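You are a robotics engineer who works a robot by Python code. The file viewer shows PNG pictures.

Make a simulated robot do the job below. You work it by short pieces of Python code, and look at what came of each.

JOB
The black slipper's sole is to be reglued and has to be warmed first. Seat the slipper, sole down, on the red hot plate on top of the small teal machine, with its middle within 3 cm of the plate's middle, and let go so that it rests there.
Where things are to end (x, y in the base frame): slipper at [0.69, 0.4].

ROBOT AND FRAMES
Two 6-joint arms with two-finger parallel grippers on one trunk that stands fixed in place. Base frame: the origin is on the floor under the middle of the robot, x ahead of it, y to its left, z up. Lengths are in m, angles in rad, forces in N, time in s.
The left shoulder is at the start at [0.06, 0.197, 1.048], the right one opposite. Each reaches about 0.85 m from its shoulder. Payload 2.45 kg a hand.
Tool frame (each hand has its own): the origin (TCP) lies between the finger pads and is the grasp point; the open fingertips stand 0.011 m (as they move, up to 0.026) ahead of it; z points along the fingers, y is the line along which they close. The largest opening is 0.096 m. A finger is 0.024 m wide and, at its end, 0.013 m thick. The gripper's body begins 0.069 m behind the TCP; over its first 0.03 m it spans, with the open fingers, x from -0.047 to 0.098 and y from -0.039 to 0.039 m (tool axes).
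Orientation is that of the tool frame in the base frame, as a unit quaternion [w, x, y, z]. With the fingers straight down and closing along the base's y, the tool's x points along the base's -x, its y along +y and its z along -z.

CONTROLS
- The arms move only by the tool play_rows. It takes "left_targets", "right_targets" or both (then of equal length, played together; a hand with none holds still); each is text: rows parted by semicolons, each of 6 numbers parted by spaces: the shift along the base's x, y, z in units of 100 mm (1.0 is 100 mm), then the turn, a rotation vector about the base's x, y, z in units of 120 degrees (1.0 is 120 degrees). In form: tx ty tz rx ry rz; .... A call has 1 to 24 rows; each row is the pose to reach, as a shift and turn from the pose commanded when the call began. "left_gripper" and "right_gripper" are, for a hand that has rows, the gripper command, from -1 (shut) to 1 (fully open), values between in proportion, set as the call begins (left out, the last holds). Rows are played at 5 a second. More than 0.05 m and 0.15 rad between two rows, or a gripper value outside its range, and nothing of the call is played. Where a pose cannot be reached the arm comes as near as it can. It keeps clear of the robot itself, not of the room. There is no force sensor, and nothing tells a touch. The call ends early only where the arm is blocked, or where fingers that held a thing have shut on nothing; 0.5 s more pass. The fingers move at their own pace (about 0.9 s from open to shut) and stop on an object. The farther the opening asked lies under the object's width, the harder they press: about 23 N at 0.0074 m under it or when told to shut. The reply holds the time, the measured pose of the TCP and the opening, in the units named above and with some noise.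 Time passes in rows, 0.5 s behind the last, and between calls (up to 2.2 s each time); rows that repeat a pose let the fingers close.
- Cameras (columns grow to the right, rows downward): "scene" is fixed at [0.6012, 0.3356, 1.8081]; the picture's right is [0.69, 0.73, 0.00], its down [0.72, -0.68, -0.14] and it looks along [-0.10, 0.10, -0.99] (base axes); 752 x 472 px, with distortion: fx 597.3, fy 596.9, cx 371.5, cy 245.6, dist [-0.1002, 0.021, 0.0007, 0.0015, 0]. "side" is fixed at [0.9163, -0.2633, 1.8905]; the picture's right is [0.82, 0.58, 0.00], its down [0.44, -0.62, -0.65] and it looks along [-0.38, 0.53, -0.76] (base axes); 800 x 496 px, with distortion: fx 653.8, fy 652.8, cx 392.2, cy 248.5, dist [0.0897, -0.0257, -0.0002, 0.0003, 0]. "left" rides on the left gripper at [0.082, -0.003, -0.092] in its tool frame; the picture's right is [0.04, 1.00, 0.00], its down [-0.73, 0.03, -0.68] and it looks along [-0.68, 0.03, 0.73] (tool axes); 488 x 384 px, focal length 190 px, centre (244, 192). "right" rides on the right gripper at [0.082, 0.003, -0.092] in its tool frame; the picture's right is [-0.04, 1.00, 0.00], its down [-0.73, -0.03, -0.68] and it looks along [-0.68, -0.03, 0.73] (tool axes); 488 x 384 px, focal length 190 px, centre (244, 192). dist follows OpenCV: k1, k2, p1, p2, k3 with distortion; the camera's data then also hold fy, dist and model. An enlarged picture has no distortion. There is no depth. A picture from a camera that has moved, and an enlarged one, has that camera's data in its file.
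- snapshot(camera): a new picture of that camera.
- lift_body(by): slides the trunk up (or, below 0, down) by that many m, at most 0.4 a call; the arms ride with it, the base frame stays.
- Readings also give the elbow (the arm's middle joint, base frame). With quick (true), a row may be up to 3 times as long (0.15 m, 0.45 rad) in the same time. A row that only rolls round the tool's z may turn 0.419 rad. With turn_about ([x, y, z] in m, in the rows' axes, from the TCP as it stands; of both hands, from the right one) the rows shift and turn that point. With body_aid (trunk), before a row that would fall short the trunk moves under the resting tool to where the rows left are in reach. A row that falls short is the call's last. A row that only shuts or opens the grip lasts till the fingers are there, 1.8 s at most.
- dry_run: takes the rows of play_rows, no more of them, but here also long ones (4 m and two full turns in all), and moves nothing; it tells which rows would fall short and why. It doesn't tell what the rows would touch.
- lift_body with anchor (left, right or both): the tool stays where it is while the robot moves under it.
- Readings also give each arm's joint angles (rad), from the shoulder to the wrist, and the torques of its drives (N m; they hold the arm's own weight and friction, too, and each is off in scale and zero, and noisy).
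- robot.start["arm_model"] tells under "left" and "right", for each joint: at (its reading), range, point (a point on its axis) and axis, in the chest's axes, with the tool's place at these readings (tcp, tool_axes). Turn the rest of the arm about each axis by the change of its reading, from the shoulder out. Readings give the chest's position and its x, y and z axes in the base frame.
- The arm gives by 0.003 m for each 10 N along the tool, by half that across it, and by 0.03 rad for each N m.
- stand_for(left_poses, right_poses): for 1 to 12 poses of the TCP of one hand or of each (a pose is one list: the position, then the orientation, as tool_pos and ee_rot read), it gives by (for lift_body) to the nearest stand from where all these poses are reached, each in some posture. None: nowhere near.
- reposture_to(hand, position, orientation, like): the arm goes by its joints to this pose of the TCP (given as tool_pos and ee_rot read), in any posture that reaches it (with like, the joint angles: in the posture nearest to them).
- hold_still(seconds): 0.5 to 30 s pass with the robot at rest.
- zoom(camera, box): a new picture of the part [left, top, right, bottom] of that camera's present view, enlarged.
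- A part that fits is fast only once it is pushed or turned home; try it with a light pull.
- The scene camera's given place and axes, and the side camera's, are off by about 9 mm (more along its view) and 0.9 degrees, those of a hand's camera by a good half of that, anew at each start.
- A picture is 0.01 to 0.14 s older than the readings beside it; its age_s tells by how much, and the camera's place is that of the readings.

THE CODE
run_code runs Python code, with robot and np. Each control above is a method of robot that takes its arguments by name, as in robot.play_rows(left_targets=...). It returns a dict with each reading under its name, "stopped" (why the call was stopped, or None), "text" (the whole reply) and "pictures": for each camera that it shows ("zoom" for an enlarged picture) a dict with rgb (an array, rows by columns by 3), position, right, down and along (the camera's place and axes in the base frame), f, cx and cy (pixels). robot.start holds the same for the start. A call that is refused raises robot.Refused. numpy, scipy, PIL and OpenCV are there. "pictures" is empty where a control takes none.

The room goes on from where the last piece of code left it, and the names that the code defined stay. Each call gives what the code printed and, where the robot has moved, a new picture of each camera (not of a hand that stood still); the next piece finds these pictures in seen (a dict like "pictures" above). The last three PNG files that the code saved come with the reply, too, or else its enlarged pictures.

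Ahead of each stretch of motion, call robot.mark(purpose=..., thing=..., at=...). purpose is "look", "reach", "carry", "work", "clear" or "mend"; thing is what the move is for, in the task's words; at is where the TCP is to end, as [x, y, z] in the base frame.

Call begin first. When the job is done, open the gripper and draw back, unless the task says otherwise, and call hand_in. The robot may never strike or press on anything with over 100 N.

Request:
begin()

```text
The code runs in /workdir/runs/start0.
clock: 0.0
left_tool_pos: [0.3178, 0.4933, 1.1195]
left_ee_rot: [0.0, 0.0, 1.0, 0.0]
left_opening: 0.096
left_joint angles: [0.602, -0.024, 0.0, 1.571, -0.291, 1.398, -0.581]
left_joint torques: [-1.99, -9.5, 0.8, -5.98, 0.13, 0.06, -0.11]
left_elbow: [0.0801, 0.3256, 1.3588]
right_tool_pos: [0.4307, 0.0805, 1.0913]
right_ee_rot: [0.0, -0.001, 1.0, -0.001]
right_opening: 0.0959
right_joint angles: [-0.759, 0.674, 0.0, 1.321, -0.255, 1.398, 0.834]
right_joint torques: [-5.05, -18.99, -0.04, -8.04, -0.01, -0.07, 0.07]
right_elbow: [0.2291, -0.1252, 1.3309]
trunk travel left (down, up): [-0.523, 0.067]
chest position: [0.0004, 0.0009, 1.0467]
chest axes: [[1.0, 0.0, -0.0004], [0.0, 1.0, 0.0], [0.0004, 0.0, 1.0]]
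at 0 s; pictures: scene, right, left, side
```

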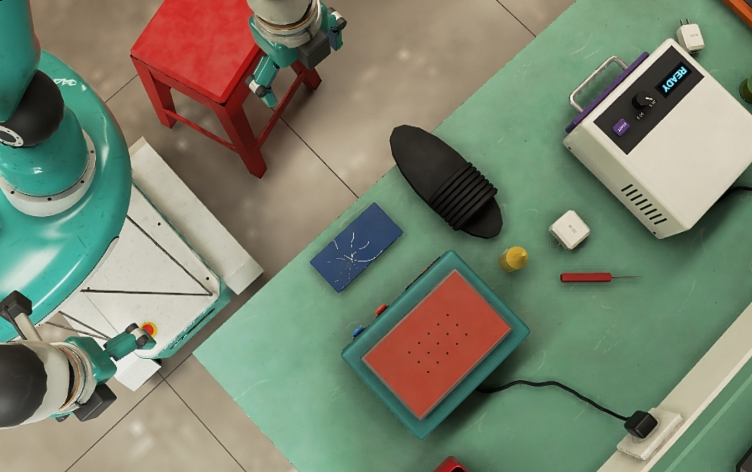

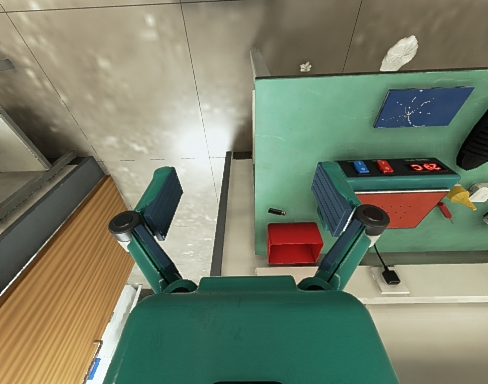

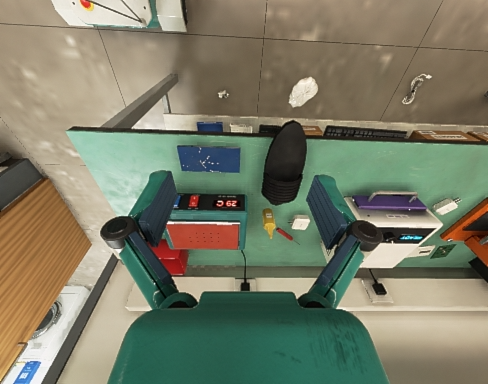

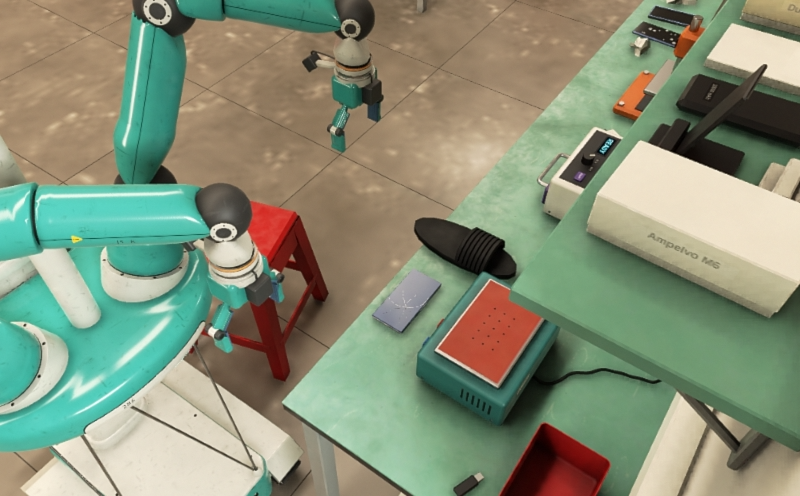

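```python
import json
print({k:v for k,v in robot.start.items() if k not in('pictures','text')})
for c,p in robot.start['pictures'].items():
    print(c,{k:v for k,v in p.items() if k!='rgb'})
z1=robot.zoom(camera='scene',box=[370,105,530,255])
z2=robot.zoom(camera='side',box=[400,190,540,300])
z3=robot.zoom(camera='left',box=[240,110,335,215])
for z in (z1,z2,z3):
    print({k:(v if k!='rgb' else v.shape) for k,v in z['pictures']['zoom'].items()})
```

```text
{'stopped': None, 'clock': 0.0, 'left_tool_pos': [0.3178, 0.4933, 1.1195], 'left_ee_rot': [0.0, 0.0, 1.0, 0.0], 'left_opening': 0.096, 'left_joint angles': [0.602, -0.024, 0.0, 1.571, -0.291, 1.398, -0.581], 'left_joint torques': [-1.99, -9.5, 0.8, -5.98, 0.13, 0.06, -0.11], 'left_elbow': [0.0801, 0.3256, 1.3588], 'right_tool_pos': [0.4307, 0.0805, 1.0913], 'right_ee_rot': [0.0, -0.001, 1.0, -0.001], 'right_opening': 0.0959, 'right_joint angles': [-0.759, 0.674, 0.0, 1.321, -0.255, 1.398, 0.834], 'right_joint torques': [-5.05, -18.99, -0.04, -8.04, -0.01, -0.07, 0.07], 'right_elbow': [0.2291, -0.1252, 1.3309], 'trunk travel left (down, up)': [-0.523, 0.067], 'chest position': [0.0004, 0.0009, 1.0467], 'chest axes': [[1.0, 0.0, -0.0004], [0.0, 1.0, 0.0], [0.0004, 0.0, 1.0]], 'arm_model': {'left': {'at': [0.60266, -0.02478, 0.0, 1.57097, -0.29077, 1.39888, -0.58067], 'range': [[-2.25147, 2.25147], [-1.46608, 2.05949], [0.0, 0.0], [0.03491, 2.56563], [-2.86234, 2.86234], [-2.00713, 2.00713], [-3.00197, 3.00197]], 'point': [[0.0596, 0.1429, -0.147], [0.0595, 0.1971, 0.0015], [0.0575, 0.2302, 0.0963], [0.0818, 0.3267, 0.3115], [0.1562, 0.3877, 0.3294], [0.316, 0.4926, 0.2963], [0.316, 0.4926, 0.2263]], 'axis': [[-0.0004, 0.3429, 0.9394], [-0.5667, 0.7739, -0.2827], [0.0, 0.0, 0.0], [-0.5667, 0.7739, -0.2827], [-0.8237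, -0.5407, 0.1708], [-0.5488, 0.836, -0.0002], [-0.0004, 0.0, 1.0]], 'slides': [False, False, False, False, False, False, False], 'tcp': [0.3161, 0.4926, 0.0747], 'tool_axes': [[-1.0, -0.0002, -0.0004], [-0.0002, 1.0, 0.0], [0.0004, 0.0, -1.0]]}, 'right': {'at': [-0.75922, 0.67352, 0.0, 1.32121, -0.25517, 1.39853, 0.83497], 'range': [[-2.25147, 2.25147], [-1.46608, 2.05949], [0.0, 0.0], [0.03491, 2.56563], [-2.86234, 2.86234], [-2.00713, 2.00713], [-3.00197, 3.00197]], 'point': [[0.0596, -0.143, -0.147], [0.0595, -0.1972, 0.0015], [0.105, -0.1837, 0.0901], [0.231, -0.1264, 0.2824], [0.302, -0.0614, 0.3007], [0.4302, 0.0802, 0.2675], [0.4302, 0.0803, 0.1975]], 'axis': [[0.0004, 0.3429, -0.9394], [-0.6885, 0.6814, 0.2485], [0.0, 0.0, 0.0], [-0.6885, 0.6814, 0.2485], [0.6612, 0.7304, -0.1711], [-0.7414, 0.6711, -0.0002], [0.0004, 0.0002, -1.0]], 'slides': [False, False, False, False, False, False, False], 'tcp': [0.4303, 0.0803, 0.0459], 'tool_axes': [[-1.0, -0.0002, -0.0004], [-0.0002, 1.0, 0.0002], [0.0004, 0.0002, -1.0]]}}}
scene {'position': array([0.6012, 0.3356, 1.8081]), 'right': array([0.685 , 0.7286, 0.    ]), 'down': array([ 0.7211, -0.6779, -0.1429]), 'along': array([-0.1041,  0.0979, -0.9897]), 'f': 597.3, 'cx': 371.5, 'cy': 245.6, 'fy': 596.9, 'dist': array([-0.1002,  0.021 ,  0.0007,  0.0015,  0.    ]), 'model': 'radial', 'age_s': 0.072}
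right {'position': array([0.3488, 0.0852, 1.1817]), 'right': array([ 3.980e-02,  9.992e-01, -6.000e-04]), 'down': array([ 0.7337, -0.0289,  0.6789]), 'along': array([ 0.6784, -0.0275, -0.7342]), 'f': 190.2, 'cx': 244.0, 'cy': 192.0, 'age_s': 0.074}
left {'position': array([0.2358, 0.4891, 1.2104]), 'right': array([-3.980e-02,  9.992e-01,  7.000e-04]), 'down': array([0.7332, 0.0287, 0.6794]), 'along': array([ 0.6789,  0.0274, -0.7338]), 'f': 190.2, 'cx': 244.0, 'cy': 192.0, 'age_s': 0.084}
side {'position': array([ 0.9163, -0.2633,  1.8905]), 'right': array([0.8175, 0.576 , 0.    ]), 'down': array([ 0.436 , -0.6189, -0.6534]), 'along': array([-0.3763,  0.5341, -0.757 ]), 'f': 653.8, 'cx': 392.2, 'cy': 248.5, 'fy': 652.8, 'dist': array([ 0.0897, -0.0257, -0.0002,  0.0003,  0.    ]), 'model': 'radial', 'age_s': 0.079}
{'position': array([0.6012, 0.3356, 1.8081]), 'right': array([0.685 , 0.7286, 0.    ]), 'down': array([ 0.7211, -0.6779, -0.1429]), 'along': array([-0.1041,  0.0979, -0.9897]), 'f': 1854.9, 'cx': 129.4, 'cy': 442.2, 'age_s': 0.072, 'rgb': (472, 752, 3)}
{'position': array([ 0.9163, -0.2633,  1.8905]), 'right': array([0.8175, 0.576 , 0.    ]), 'down': array([ 0.436 , -0.6189, -0.6534]), 'along': array([-0.3763,  0.5341, -0.757 ]), 'f': 2964.4, 'cx': 48.7, 'cy': 265.3, 'age_s': 0.079, 'rgb': (499, 800, 3)}
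{'position': array([0.2358, 0.4891, 1.2104]), 'right': array([-3.980e-02,  9.992e-01,  7.000e-04]), 'down': array([0.7332, 0.0287, 0.6794]), 'along': array([ 0.6789,  0.0274, -0.7338]), 'f': 695.6, 'cx': 84.9, 'cy': 299.9, 'age_s': 0.084, 'rgb': (384, 488, 3)}
at 0 s; pictures: 002_zoom.png, 003_zoom.png, 004_zoom.png
```

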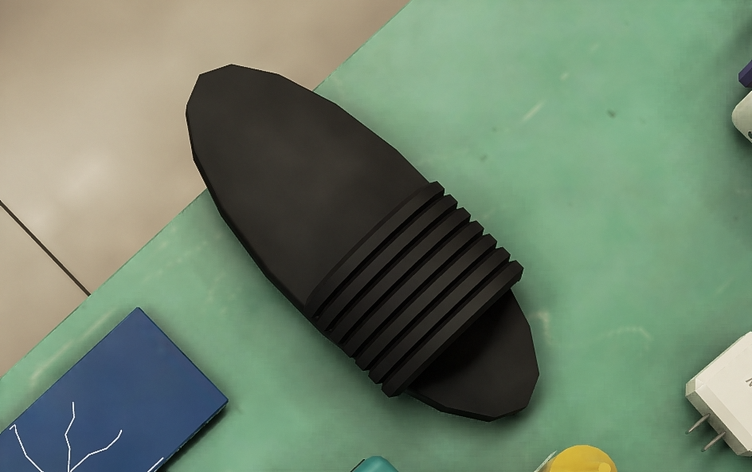

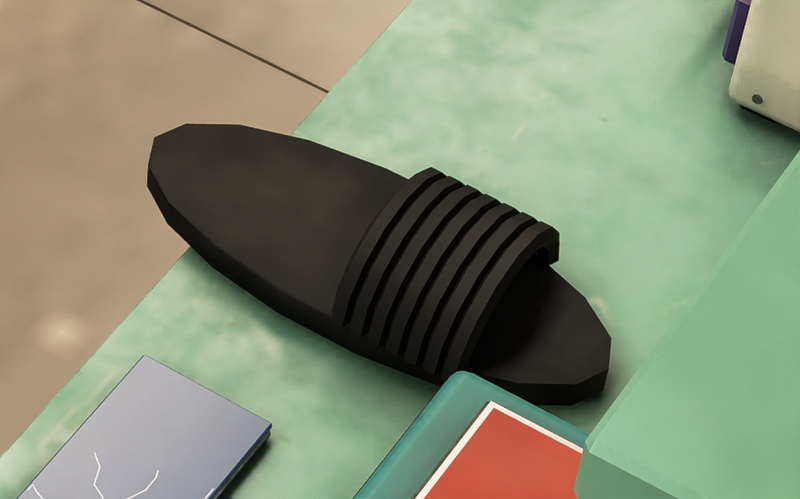

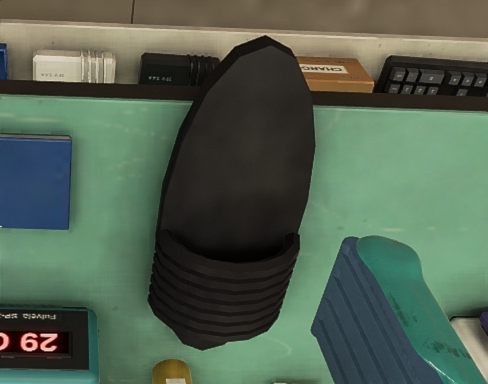

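```python
z4=robot.zoom(camera='scene',box=[320,240,550,445])
z5=robot.zoom(camera='side',box=[395,260,595,430])
z6=robot.zoom(camera='left',box=[150,130,270,260])
for z in (z4,z5,z6):
    print({k:(v if k!='rgb' else v.shape) for k,v in z['pictures']['zoom'].items()})
```

```text
{'position': array([0.6012, 0.3356, 1.8081]), 'right': array([0.685 , 0.7286, 0.    ]), 'down': array([ 0.7211, -0.6779, -0.1429]), 'along': array([-0.1041,  0.0979, -0.9897]), 'f': 1347.9, 'cx': 229.8, 'cy': 12.8, 'age_s': 0.072, 'rgb': (472, 752, 3)}
{'position': array([ 0.9163, -0.2633,  1.8905]), 'right': array([0.8175, 0.576 , 0.    ]), 'down': array([ 0.436 , -0.6189, -0.6534]), 'along': array([-0.3763,  0.5341, -0.757 ]), 'f': 1929.0, 'cx': 99.2, 'cy': -33.8, 'age_s': 0.079, 'rgb': (499, 800, 3)}
{'position': array([0.2358, 0.4891, 1.2104]), 'right': array([-3.980e-02,  9.992e-01,  7.000e-04]), 'down': array([0.7332, 0.0287, 0.6794]), 'along': array([ 0.6789,  0.0274, -0.7338]), 'f': 561.9, 'cx': 344.4, 'cy': 183.1, 'age_s': 0.084, 'rgb': (384, 488, 3)}
at 0 s; pictures: 005_zoom.png, 006_zoom.png, 007_zoom.png
```

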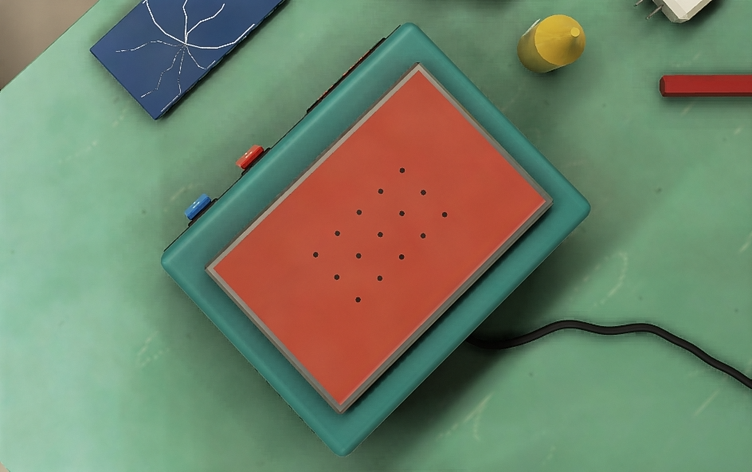

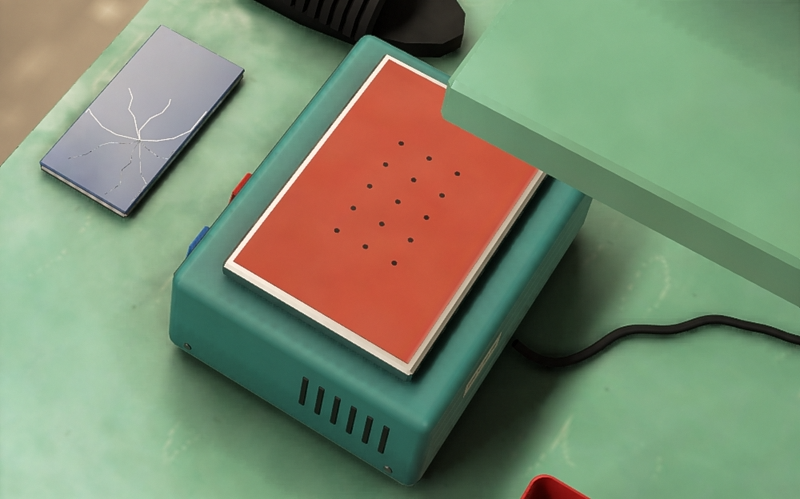

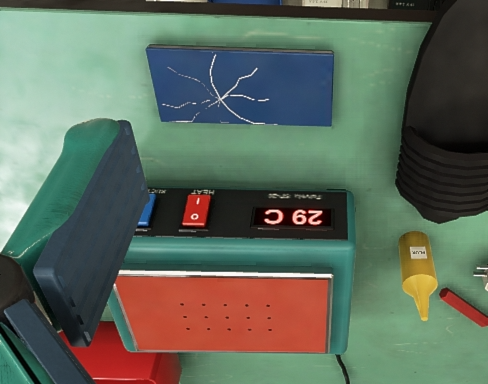

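```python
z7=robot.zoom(camera='right',box=[330,70,488,240])
z8=robot.zoom(camera='side',box=[270,250,460,440])
z9=robot.zoom(camera='scene',box=[180,180,420,380])
for z in (z7,z8,z9):
    print({k:(v if k!='rgb' else v.shape) for k,v in z['pictures']['zoom'].items()})
```

```text
{'position': array([0.3488, 0.0852, 1.1817]), 'right': array([ 3.980e-02,  9.992e-01, -6.000e-04]), 'down': array([ 0.7337, -0.0289,  0.6789]), 'along': array([ 0.6784, -0.0275, -0.7342]), 'f': 429.7, 'cx': -63.2, 'cy': 275.6, 'age_s': 0.074, 'rgb': (384, 488, 3)}
{'position': array([ 0.9163, -0.2633,  1.8905]), 'right': array([0.8175, 0.576 , 0.    ]), 'down': array([ 0.436 , -0.6189, -0.6534]), 'along': array([-0.3763,  0.5341, -0.757 ]), 'f': 1728.1, 'cx': 471.4, 'cy': -4.1, 'age_s': 0.079, 'rgb': (499, 800, 3)}
{'position': array([0.6012, 0.3356, 1.8081]), 'right': array([0.685 , 0.7286, 0.    ]), 'down': array([ 0.7211, -0.6779, -0.1429]), 'along': array([-0.1041,  0.0979, -0.9897]), 'f': 1386.6, 'cx': 545.4, 'cy': 154.4, 'age_s': 0.072, 'rgb': (472, 752, 3)}
at 0 s; pictures: 008_zoom.png, 009_zoom.png, 010_zoom.png
```

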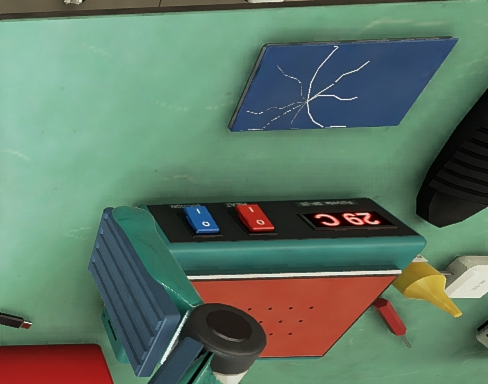

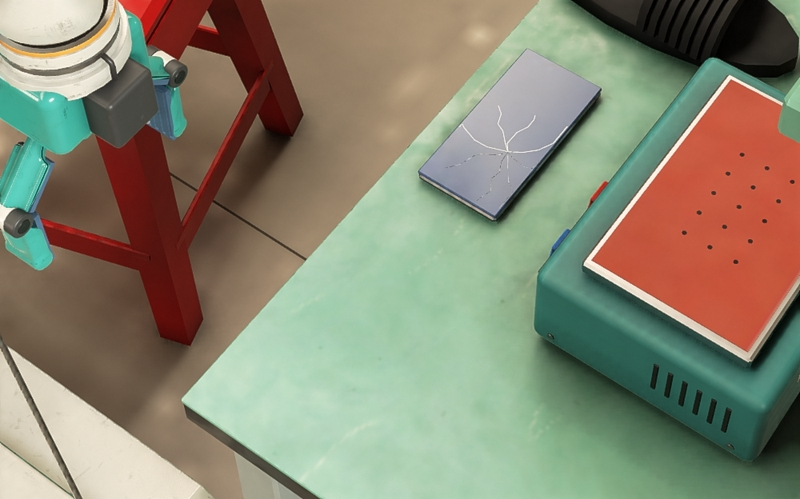

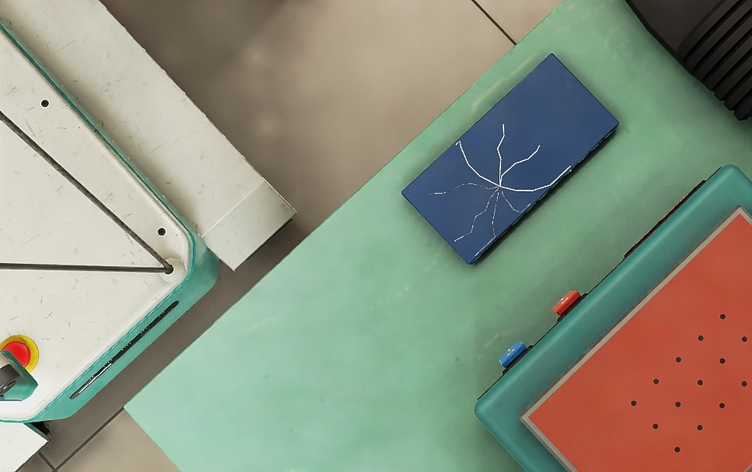

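```python
Z={i:z['pictures']['zoom'] for i,z in zip(range(1,10),(z1,z2,z3,z4,z5,z6,z7,z8,z9))}
def ray(p,u,v):
    d=p['along']+p['right']*(u-p['cx'])/p['f']+p['down']*(v-p['cy'])/p.get('fy',p['f'])
    return np.array(p['position']),d/np.linalg.norm(d)
def tri(obs):
    A=np.zeros((3,3));b=np.zeros(3);R=[]
    for p,u,v in obs:
        o,d=ray(p,u,v);M=np.eye(3)-np.outer(d,d);A+=M;b+=M@o;R.append((o,M))
    x=np.linalg.solve(A,b)
    return x,[round(float(np.linalg.norm(M@(x-o))),4) for o,M in R]
pts={
'plate_c':[(4,380.3,234.5),(5,397.8,201.7),(6,227.3,317.5)],
'hole_nl':[(4,402.3,170.5),(5,401.2,143.4),(6,268.5,305.7)],
'hole_fr':[(4,358,299.7),(5,394.3,263),(6,188.3,328.5)],
'red_nl':[(4,419,68),(5,389,60),(6,329,279),(7,395,276)],
'red_nr':[(4,213,269),(5,232,261),(6,116,277)],
'red_fr':[(4,340,405),(5,407,363),(6,135,349)],
'crack':[(9,500,187),(8,507,151),(6,220,99),(7,307,99)],
'ph_nl':[(9,552,53),(8,527,49),(6,333,53),(7,458,39)],
'ph_fl':[(9,619,123),(8,601,88),(6,332,126),(7,398,126)],
'ph_fr':[(9,468,264),(8,494,215),(6,161,122),(7,231,131)],
'ph_nr':[(9,401,192),(8,419,171),(6,147,47),(7,267,45)],
'tabcorner':[(9,123,407),(8,182,401)],
}
for k,o in pts.items():
    x,r=tri([(Z[i],u,v) for i,u,v in o]);print(k,x.round(4),r)
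```

```text
plate_c [0.6851 0.3928 0.905 ] [0.0042, 0.0094, 0.008]
hole_nl [0.665  0.4326 0.905 ] [0.0044, 0.0095, 0.0078]
hole_fr [0.7054 0.3531 0.9049] [0.0039, 0.0093, 0.0083]
red_nl [0.6253 0.4873 0.9016] [0.0069, 0.0083, 0.0089, 0.0038]
red_nr [0.6266 0.2992 0.9045] [0.0038, 0.0102, 0.0113]
red_fr [0.7447 0.2967 0.9059] [0.0046, 0.0081, 0.0062]
crack [0.4968 0.3908 0.8181] [0.0055, 0.0086, 0.0106, 0.0019]
ph_nl [0.4525 0.4839 0.8169] [0.0079, 0.0088, 0.0091, 0.0039]
ph_fl [0.5222 0.4843 0.8178] [0.0065, 0.0089, 0.0097, 0.0032]
ph_fr [0.5219 0.3373 0.8189] [0.0054, 0.009, 0.011, 0.001]
ph_nr [0.4524 0.3378 0.8164] [0.0068, 0.0084, 0.011, 0.0018]
tabcorner [0.4207 0.0888 0.7943] [0.0006, 0.0006]
at 0 s; pictures: none, as the robot has not moved
```

```python
from PIL import Image
import cv2
def bright(p,name,s=2,g=0.45,box=None):
    a=p['rgb'].astype(float)/255
    a=(np.clip(a*1.6,0,1)**g*255).astype(np.uint8)
    if box: a=a[box[1]:box[3],box[0]:box[2]]
    a=cv2.resize(a,None,fx=s,fy=s,interpolation=cv2.INTER_CUBIC)
    Image.fromarray(a).save(name)
bright(Z[1],'b1.png');bright(Z[2],'b2.png');bright(Z[3],'b3.png',3)
```

```text
at 0 s; pictures: b1.png, b2.png, b3.png
```

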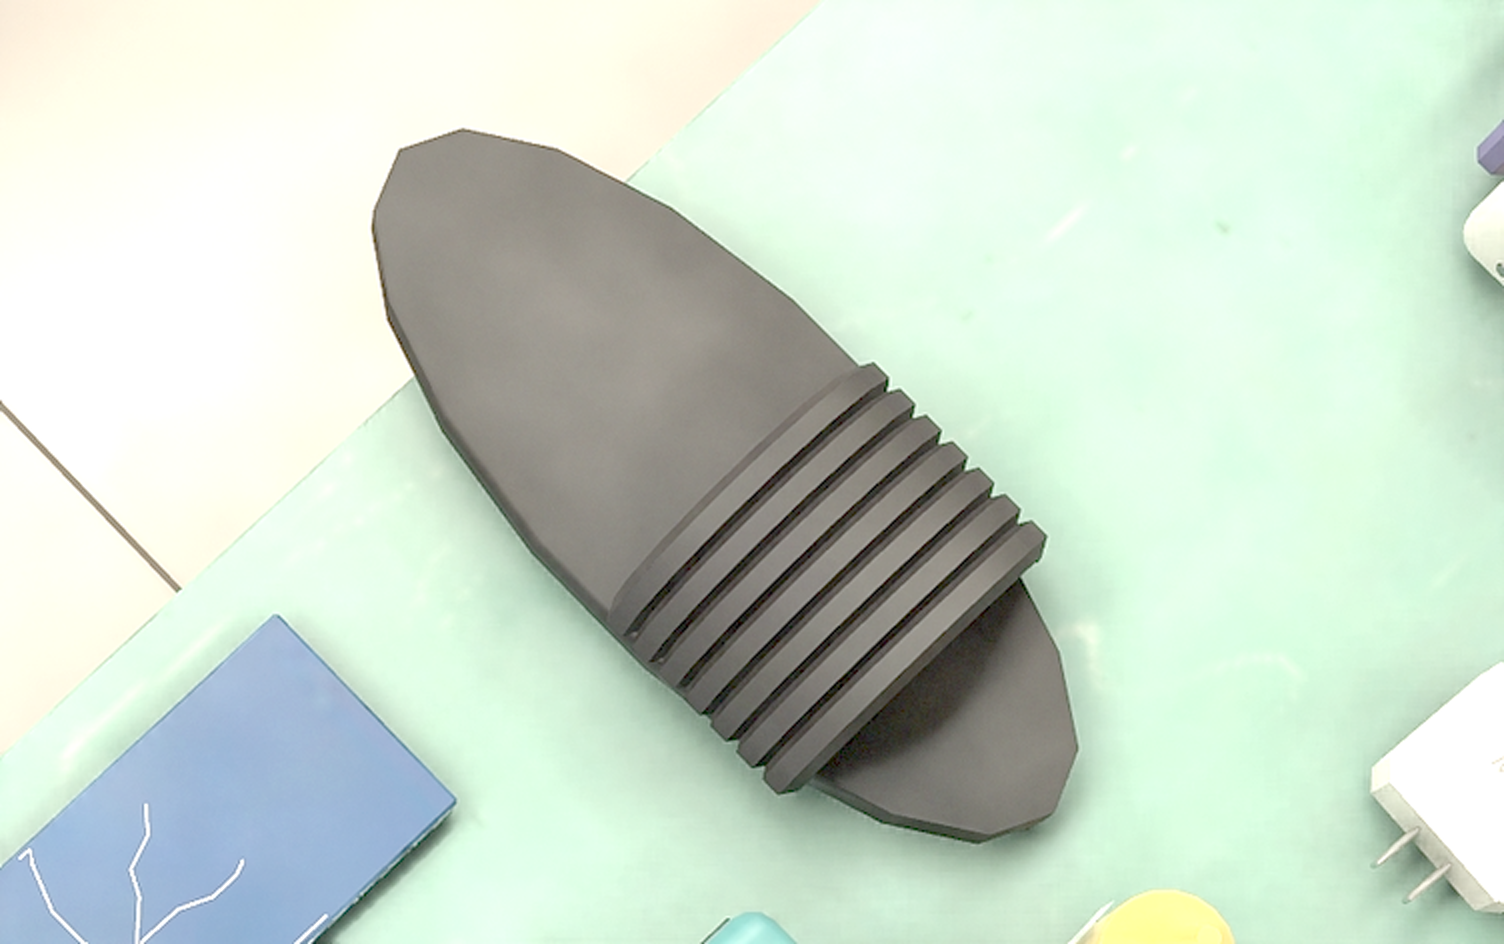

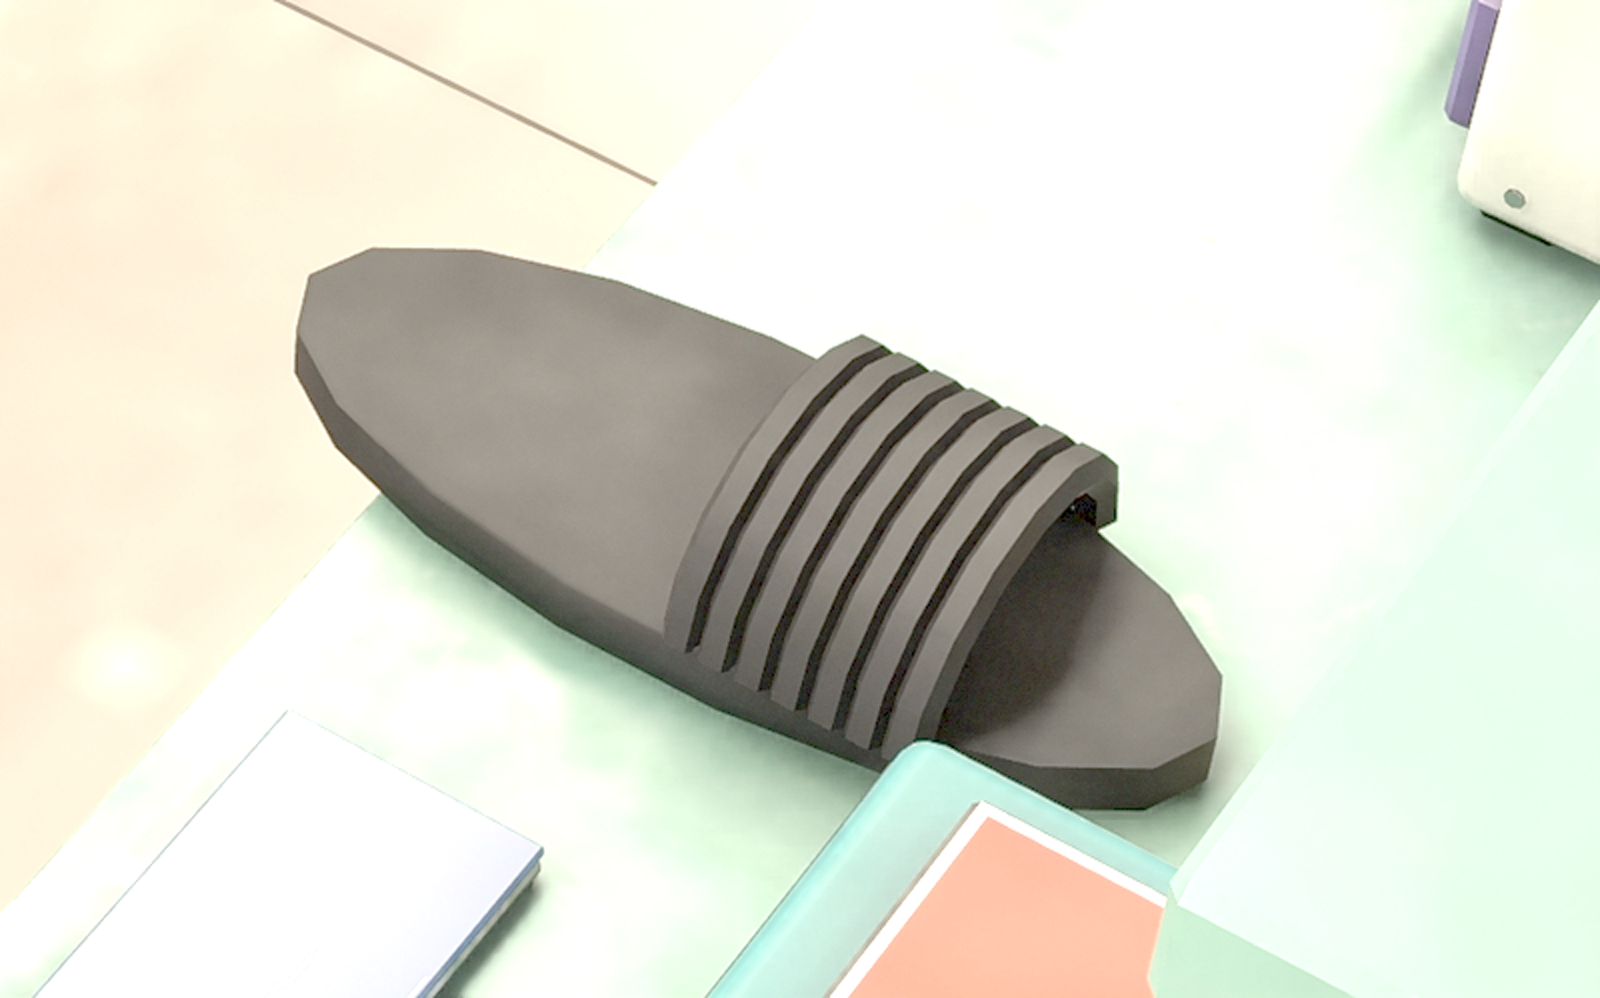

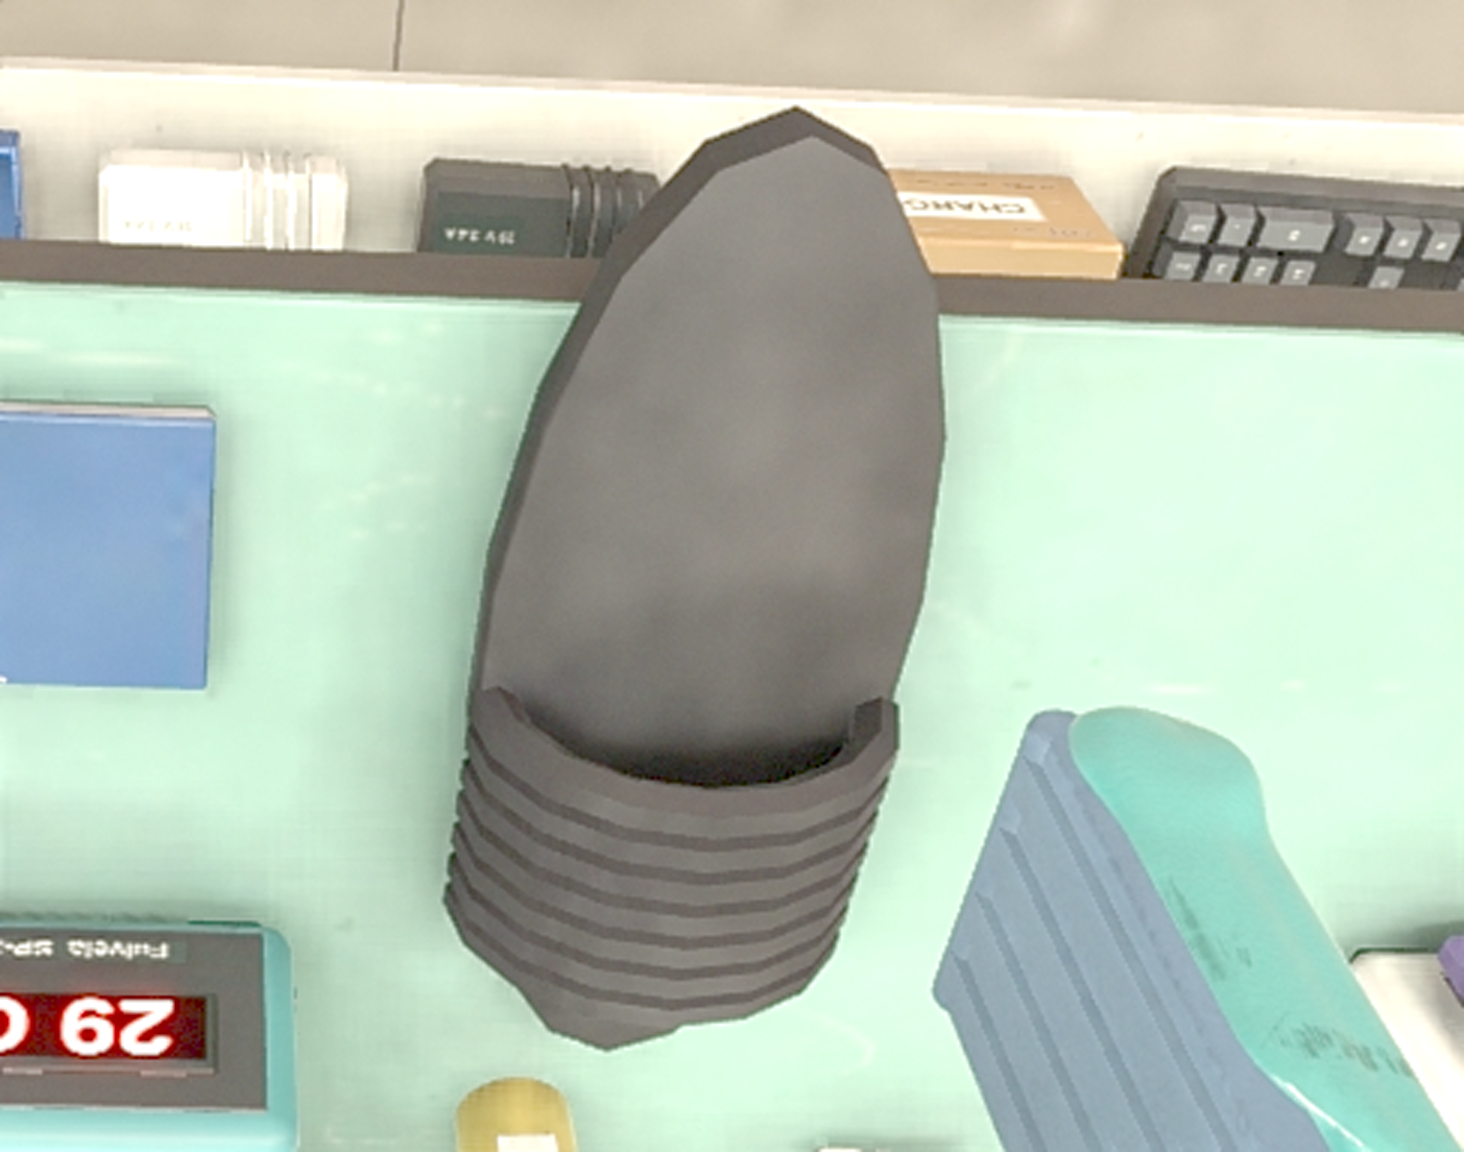

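```python
Z[10]=robot.zoom(camera='scene',box=[230,0,370,120])['pictures']['zoom']
Z[11]=robot.zoom(camera='side',box=[290,50,420,165])['pictures']['zoom']
Z[12]=robot.zoom(camera='side',box=[180,240,310,365])['pictures']['zoom']
```

```text
at 0 s; pictures: 011_zoom.png, 012_zoom.png, 013_zoom.png
```

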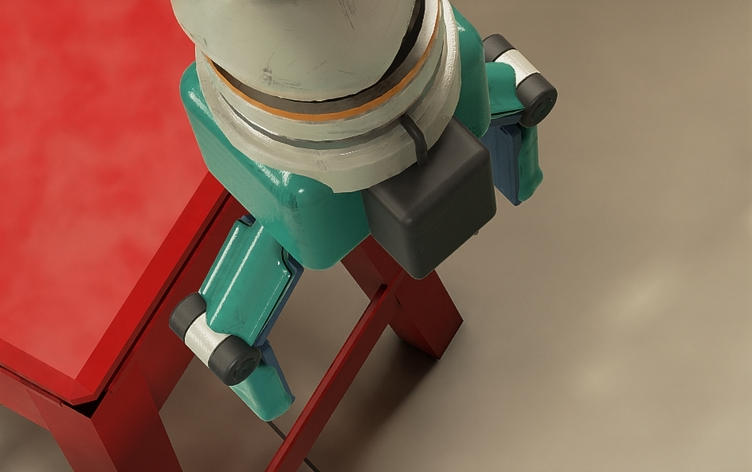

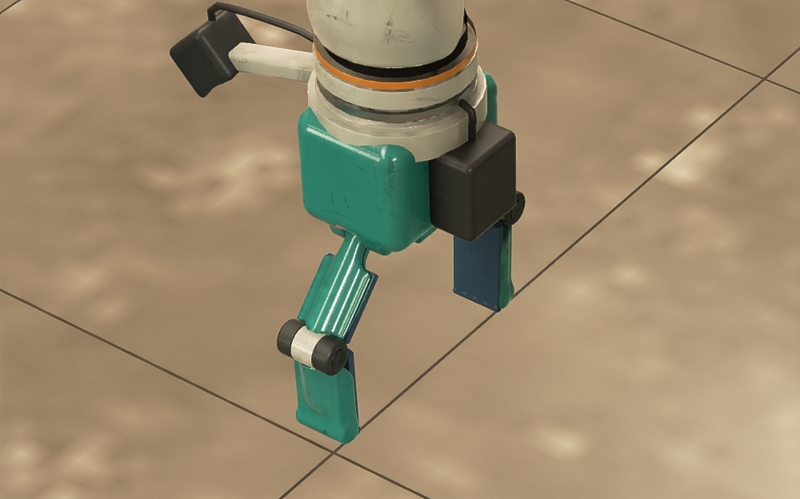

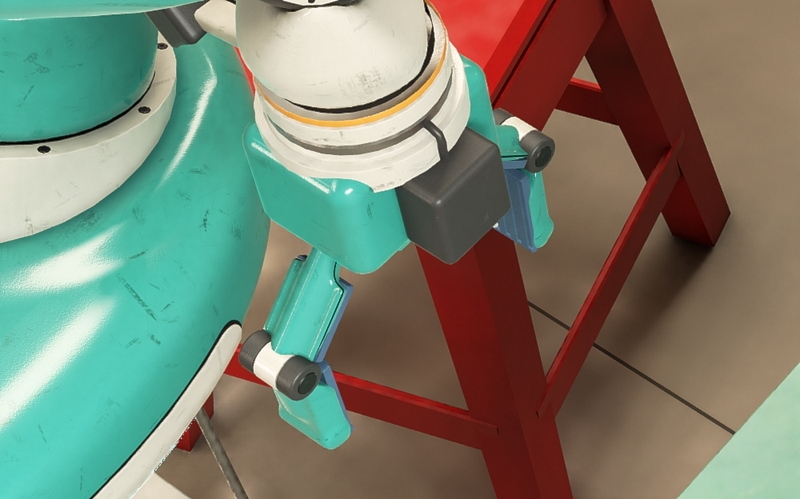

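```python
from scipy.optimize import least_squares
from scipy.spatial.transform import Rotation as Rot
camof={1:'scene',2:'side',3:'left',4:'scene',5:'side',6:'left',7:'right',8:'side',9:'scene',10:'scene',11:'side',12:'side'}
cams=['scene','side','left','right']
pts.update({
'heel':[(1,200,75),(2,155,137.5),(3,812/3,136/3)],
'heelL':[(1,231.5,64.5),(2,186.5,124),(3,884/3,173/3)],
'heelR':[(1,187.5,105.5),(2,149.5,165.5),(3,720/3,171/3)],
'hL2':[(1,279,75),(2,240,125.5),(3,936/3,283/3)],
'hL3':[(1,336,104.5),(2,310,141),(3,945/3,436/3)],
'toe':[(1,527,407),(2,608,369.5),(3,609/3,1050/3)],
'toeL':[(1,539,373.5),(2,611,338.5)],
'toeR':[(1,495,417.5),(2,576,385),(3,553/3,1030/3)],
'toeL2':[(1,529.5,326),(2,585.5,297.5)],
'heelRb':[(2,147.5,186),(3,705/3,143/3)],
'toeRb':[(1,489,421.5),(2,572,405)],
'strapNL':[(1,436.5,181.5),(2,431,167.5)],
})
L=np.array(robot.start['left_tool_pos']);Rr=np.array(robot.start['right_tool_pos'])
known=[(L+[0.011,0.048,-0.011],[(10,518,205),(11,499,311),(3,311,330)]),
(L+[-0.011,0.048,-0.011],[(11,454,292),(3,344,238)]),
(L+[0.011,-0.048,-0.011],[(10,294,399),(11,359,430),(6,148,196)]),
(L+[-0.011,-0.048,-0.011],[(6,130,121)]),
(Rr+[0.011,0.048,-0.011],[(12,533,252)]),
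(Rr+[0.011,-0.048,-0.011],[(12,352,428)]),
(Rr+[0.011,0.048,-0.011],[(7,88,267)]),
(Rr+[-0.011,0.048,-0.011],[(7,104,208)]),
]
def corr(p,c):
    R=Rot.from_rotvec(c[3:]);q=dict(p)
    q['position']=np.array(p['position'])+c[:3]
    for k in('right','down','along'): q[k]=R.apply(np.array(p[k]))
    return q
def proj(p,x):
    r=np.array(x)-p['position'];z=r@p['along']
    return np.array([p['cx']+p['f']*(r@p['right'])/z,p['cy']+p.get('fy',p['f'])*(r@p['down'])/z]).T
names=list(pts)
x0=np.concatenate([np.zeros(24)]+[tri([(Z[i],u,v) for i,u,v in pts[k]])[0] for k in names])
def res(x):
    C={c:x[6*i:6*i+6] for i,c in enumerate(cams)}
    P={i:corr(Z[i],C[camof[i]]) for i in camof}
    r=[]
    for c in cams:
        s=1 if c in('scene','side') else .55
        r+=list(C[c][:3]/(0.007*s))+list(C[c][3:]/(0.011*s))
    for j,k in enumerate(names):
        for i,u,v in pts[k]: r+=list((proj(P[i],x[24+3*j:27+3*j])-[u,v])/1.2)
    for X,o in known:
        for i,u,v in o: r+=list((proj(P[i],X)-[u,v])/5)
    return np.array(r)
sol=least_squares(res,x0,loss='soft_l1')
C={c:sol.x[6*i:6*i+6] for i,c in enumerate(cams)}
for c in cams: print(c,C[c].round(4))
X={k:sol.x[24+3*j:27+3*j] for j,k in enumerate(names)}
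for k in names: print(k,X[k].round(4))
print(np.abs(sol.fun).max(),np.sqrt((sol.fun**2).mean()));print(sol.fun[-26:].round(1))
```

```text
scene [ 0.0014 -0.0029 -0.0101  0.0061 -0.008  -0.0052]
side [ 0.0003  0.0065  0.0048  0.0014 -0.0074 -0.0026]
left [-0.005   0.001   0.0006  0.0031  0.0125  0.0002]
right [-0.0002 -0.0017  0.0018  0.0005 -0.0006  0.0043]
plate_c [0.6913 0.3979 0.8972]
hole_nl [0.6714 0.438  0.8968]
hole_fr [0.7113 0.3579 0.8973]
red_nl [0.6313 0.4939 0.8947]
red_nr [0.6313 0.3028 0.8977]
red_fr [0.7507 0.3024 0.8979]
crack [0.5009 0.3973 0.8091]
ph_nl [0.4561 0.4919 0.8065]
ph_fl [0.5268 0.492  0.8081]
ph_fr [0.5261 0.343  0.8101]
ph_nr [0.4557 0.3436 0.807 ]
tabcorner [0.4318 0.0972 0.7992]
heel [0.3863 0.6053 0.8153]
heelL [0.3936 0.6222 0.8147]
heelR [0.394  0.5887 0.8144]
hL2 [0.4159 0.6375 0.8142]
hL3 [0.45   0.6484 0.8146]
toe [0.6407 0.6052 0.8144]
toeL [0.6326 0.6231 0.8138]
toeR [0.6329 0.5885 0.8145]
toeL2 [0.6108 0.6378 0.8145]
heelRb [0.3942 0.5881 0.8001]
toeRb [0.6329 0.5885 0.7992]
strapNL [0.5188 0.648  0.8389]
4.111294600464343 0.6493895041851019
[-0.5 -0.1 -0.6 -0.2  0.3 -0.8  0.2 -0.1 -0.2  0.5  0.6 -0.3  0.3 -0.2
 -0.  -0.3 -0.3  0.3 -0.3 -0.   0.6 -0.1 -0.1 -0.2 -0.2  0.1]
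at 0 s; pictures: none, as the robot has not moved
```

```python
P={i:corr(Z[i],C[camof[i]]) for i in camof}
def onplane(p,u,v,ax,val):
    o,d=ray(p,u,v);return o+d*(val-o[ax])/d[ax]
print('rear edge (left cam, x=.5188)')
for u,v in [(483,690),(476,735),(520,775),(600,805),(700,820),(790,812),(860,785),(897,740),(897,703),(710,786),(620,775),(800,780),(855,706)]:
    print((u,v),onplane(P[3],u/3,v/3,0,0.5188).round(4))
print('front edge tri')
for a,b in [((1046,538),(1117,466)),((1040,561),(1116,519))]:
    print(tri([(P[1],a[0]/2,a[1]/2),(P[2],b[0]/2,b[1]/2)]))
print('scene rear / front top edges at z=.85')
for u,v in [(742,482),(700,525),(790,432),(935,650),(890,695),(985,603)]:
    print((u,v),onplane(P[1],u/2,v/2,2,0.85).round(4))
print('side front edge, x=.594')
for u,v in [(1117,466),(1098,456),(1062,480),(1020,525),(975,590),(942,660),(920,720),(1075,497),(1030,548),(985,612)]:
    print((u,v),onplane(P[2],u/2,v/2,0,0.594).round(4))
print('machine top corners')
print(tri([(P[4],408,27),(P[5],368,38),(P[6],350,245)]))
print(tri([(P[4],166,262),(P[5],178,278)]))
print(tri([(P[4],343,450),(P[5],422,428)]))
print('front bottom', onplane(P[6],350,190,2,0.805),onplane(P[5],172,340,2,0.805))
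print('red switch',tri([(P[4],250,156),(P[6],197,210),(P[7],255,218)]))
print('bottle tip',tri([(P[4],575,32),(P[6],424,319),(P[7],460,315)]))
# shelf front edge
S=robot.start['pictures']
def und(p,u,v):
    K=np.array([[p['f'],0,p['cx']],[0,p['fy'],p['cy']],[0,0,1]])
    return cv2.undistortPoints(np.array([[[u,v]]],float),K,p['dist'],P=K)[0,0]
for z in (1.2,1.25,1.3,1.35,1.4):
    print(z,onplane(P[5],450,87,2,z).round(3),onplane(corr(S['scene'],C['scene']),*und(S['scene'],720,425),2,z).round(3))
zz=robot.zoom(camera='scene',box=[560,290,752,472])
```

```text
rear edge (left cam, x=.5188)
(483, 690) [0.5188 0.5566 0.8166]
(476, 735) [0.5188 0.5535 0.8339]
(520, 775) [0.5188 0.5622 0.8481]
(600, 805) [0.5188 0.5788 0.8578]
(700, 820) [0.5188 0.6002 0.862 ]
(790, 812) [0.5188 0.6207 0.8584]
(860, 785) [0.5188 0.6385 0.8481]
(897, 740) [0.5188 0.6509 0.8312]
(897, 703) [0.5188 0.6542 0.8168]
(710, 786) [0.5188 0.6044 0.85  ]
(620, 775) [0.5188 0.5847 0.847 ]
(800, 780) [0.5188 0.6252 0.847 ]
(855, 706) [0.5188 0.6439 0.8185]
front edge tri
(array([0.58620977, 0.65184537, 0.83182716]), [0.0, 0.0])
(array([0.58905298, 0.65168521, 0.81448881]), [0.0002, 0.0002])
scene rear / front top edges at z=.85
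(742, 482) [0.5209 0.5984 0.85  ]
(700, 525) [0.5216 0.5823 0.85  ]
(790, 432) [0.52  0.617 0.85 ]
(935, 650) [0.5876 0.6035 0.85  ]
(890, 695) [0.588  0.5865 0.85  ]
(985, 603) [0.5878 0.6218 0.85  ]
side front edge, x=.594
(1117, 466) [0.594  0.6305 0.8568]
(1098, 456) [0.594  0.6168 0.873 ]
(1062, 480) [0.594  0.5971 0.883 ]
(1020, 525) [0.594  0.5768 0.8867]
(975, 590) [0.594  0.5572 0.883 ]
(942, 660) [0.594  0.5454 0.8701]
(920, 720) [0.594  0.5388 0.8553]
(1075, 497) [0.594  0.6075 0.8675]
(1030, 548) [0.594  0.5856 0.8703]
(985, 612) [0.594  0.5656 0.8671]
machine top corners
(array([0.60566483, 0.51232399, 0.8784304 ]), [0.0003, 0.0015, 0.0012])
(array([0.6064066 , 0.28229277, 0.88186341]), [0.0005, 0.0005])
(array([0.7757172 , 0.28295596, 0.87691359]), [0.0009, 0.0009])
front bottom [0.60608792 0.51226794 0.805     ] [0.60459568 0.2825144  0.805     ]
red switch (array([0.59371849, 0.37331351, 0.85062397]), [0.0005, 0.0004, 0.0005])
bottle tip (array([0.68425679, 0.58694048, 0.89924587]), [0.0011, 0.0012, 0.0015])
1.2 [0.749 0.267 1.2  ] [0.921 0.526 1.2  ]
1.25 [0.761 0.229 1.25 ] [0.894 0.51  1.25 ]
1.3 [0.773 0.192 1.3  ] [0.868 0.493 1.3  ]
1.35 [0.785 0.154 1.35 ] [0.841 0.477 1.35 ]
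1.4 [0.797 0.116 1.4  ] [0.814 0.461 1.4  ]
at 0 s; pictures: 014_zoom.png
```

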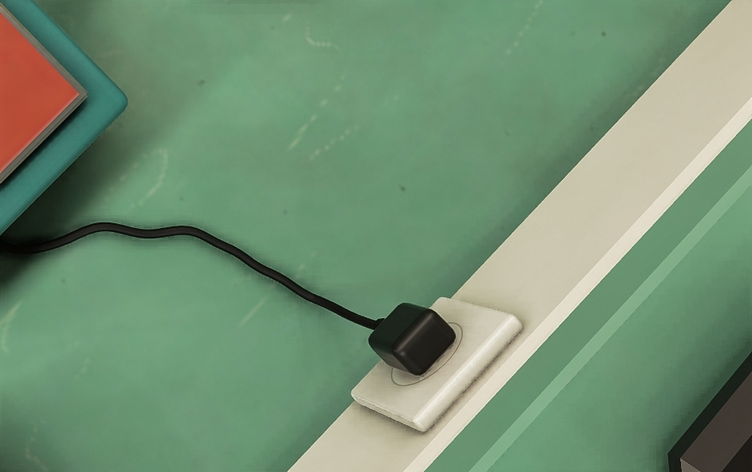

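```python
def q2R(q): return Rot.from_quat([q[1],q[2],q[3],q[0]])
def R2q(R):
    q=R.as_quat();return [q[3],q[0],q[1],q[2]]
R0=q2R([0,0,1,0])
lean=np.radians(20)
Rp=Rot.from_rotvec([0,-lean,0])*R0
Rg=Rot.from_rotvec([0,0,np.pi/2])*Rp
print(Rg.as_matrix().round(3),Rp.as_matrix().round(3))
G=np.array([0.554,0.6045,0.851]);PL=np.array([0.690,0.358,0.9485])
pre=G-0.075*Rg.apply([0,0,1])
def rows(poses,p0,Rc):
    return '; '.join(' '.join('%.5f'%a for a in list((np.array(p)-p0)*10)+list((R*Rc.inv()).as_rotvec()/np.radians(120))) for p,R in poses)
print(robot.stand_for(left_poses=[list(p)+R2q(R) for p,R in [(pre,Rg),(G,Rg),(G+[0,0,.13],Rg),(PL+[0,0,.04],Rp),(PL,Rp)]])['text'])
d=robot.dry_run(left_targets=rows([(pre,Rg),(G,Rg),(G+[-0.01,0,.135],Rg),(PL+[0,0,.04],Rp),(PL,Rp)],L,R0))
print(d['text'])
M=robot.start['arm_model']['left']
def fk(q):
    p=np.array(M['tcp']);R=Rot.from_matrix(np.array(M['tool_axes']).T)
    for j in range(6,-1,-1):
        a=np.array(M['axis'][j]);o=np.array(M['point'][j]);r=Rot.from_rotvec(a*(q[j]-M['at'][j]))
        p=o+r.apply(p-o);R=r*R
    return p+np.array(robot.start['chest position']),R
def ik(p,R,q0):
    f=lambda q:np.concatenate([fk(q)[0]-p,(fk(q)[1]*R.inv()).as_rotvec()*.2,[q[2]]])
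    s=least_squares(f,q0);return s.x,np.abs(s.fun).max()
q=np.array(M['at'])
for p,R in [(pre,Rg),(G,Rg),(G+[-0.01,0,.135],Rg),(PL+[0,0,.04],Rp),(PL,Rp)]:
    q,e=ik(p,R,q);print(q.round(2),round(e,4))
```

```text
[[-0.    -1.     0.   ]
 [-0.94   0.     0.342]
 [-0.342  0.    -0.94 ]] [[-0.94   0.     0.342]
 [ 0.     1.     0.   ]
 [-0.342  0.    -0.94 ]]
by: None
every row is in reach
[ 0.48  0.83  0.    0.93 -0.69  1.12  1.32] 0.0
[ 0.56  0.97 -0.    0.85 -0.69  1.03  1.3 ] 0.0
[ 0.49  0.8  -0.    0.74 -0.63  1.28  1.16] 0.0
[ 0.18  0.85  0.    0.84 -0.3   1.05 -0.14] 0.0
[ 0.2   0.88 -0.    0.93 -0.31  0.94 -0.13] 0.0
at 0 s; pictures: scene, side
```

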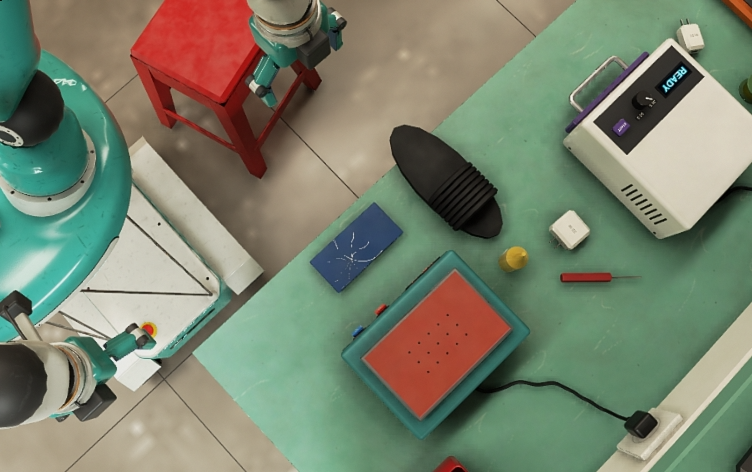

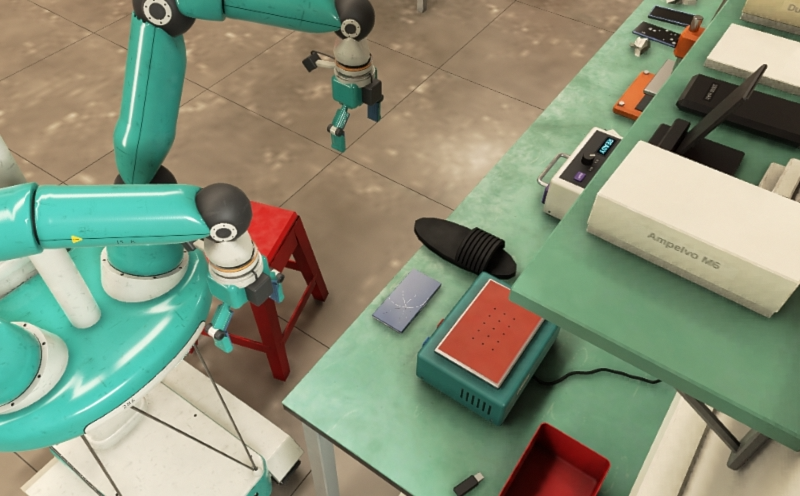

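```python
from math import comb
def bez(cp,t):
    n=len(cp)-1;return sum(comb(n,i)*t**i*(1-t)**(n-i)*np.array(c,float) for i,c in enumerate(cp))
def ss(t):
    t=np.clip(t,0,1);return t*t*(3-2*t)
def sl(Ra,Rb,t): return Rot.from_rotvec((Rb*Ra.inv()).as_rotvec()*t)*Ra
def steps(poses,p0,Rc):
    a=[(p0,Rc)]+poses
    return max(np.linalg.norm(b[0]-c[0]) for b,c in zip(a,a[1:])),max((b[1]*c[1].inv()).magnitude() for b,c in zip(a,a[1:]))
N=18
cp=[L,L+[0.11,0.03,-0.02],pre-0.09*Rg.apply([0,0,1]),pre]
path=[(bez(cp,ss(i/N)),sl(R0,Rg,ss(i/N))) for i in range(1,N+1)]
print(steps(path,L,R0))
d=robot.dry_run(left_targets=rows(path,L,R0));print(d['text'])
if 'every row is in reach' in d['text']:
    robot.mark(purpose='reach',thing='black slipper',at=G.tolist())
    r=robot.play_rows(left_targets=rows(path,L,R0),left_gripper=1)
    print(r['text'],pre,R2q(Rg))
```

```text
(np.float64(0.030139280956741947), 0.13286385810859436)
every row is in reach
clock: 4.8
left_tool_pos: [0.5531, 0.5787, 0.9215]
left_ee_rot: [0.122, -0.696, 0.697, 0.125]
left_opening: 0.096
left_joint angles: [0.482, 0.82, 0.0, 0.937, -0.689, 1.121, 1.314]
left_joint torques: [-5.25, -18.22, 0.4, -6.24, -0.34, -0.18, -0.1]
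left_elbow: [0.3, 0.3834, 1.1954]
right_tool_pos: [0.4322, 0.0801, 1.0899]
right_ee_rot: [0.0, -0.001, 1.0, -0.001]
right_opening: 0.0959
right_joint angles: [-0.757, 0.675, 0.0, 1.319, -0.255, 1.4, 0.834]
right_joint torques: [-5.05, -18.99, -0.1, -8.05, -0.01, -0.09, 0.06]
right_elbow: [0.2297, -0.1267, 1.3283]
left joints allow a turn about the tool's z of: [4.189, -1.571]
trunk travel left (down, up): [-0.523, 0.067]
chest position: [0.0006, 0.001, 1.0467]
chest axes: [[1.0, 0.0, -0.0007], [0.0, 1.0, -0.0001], [0.0007, 0.0001, 1.0]] [0.554      0.57884849 0.92147695] [np.float64(0.12278780396897286), np.float64(-0.696364240320019), np.float64(0.6963642403200191), np.float64(0.12278780396897285)]
at 5 s; pictures: scene, left, side
```

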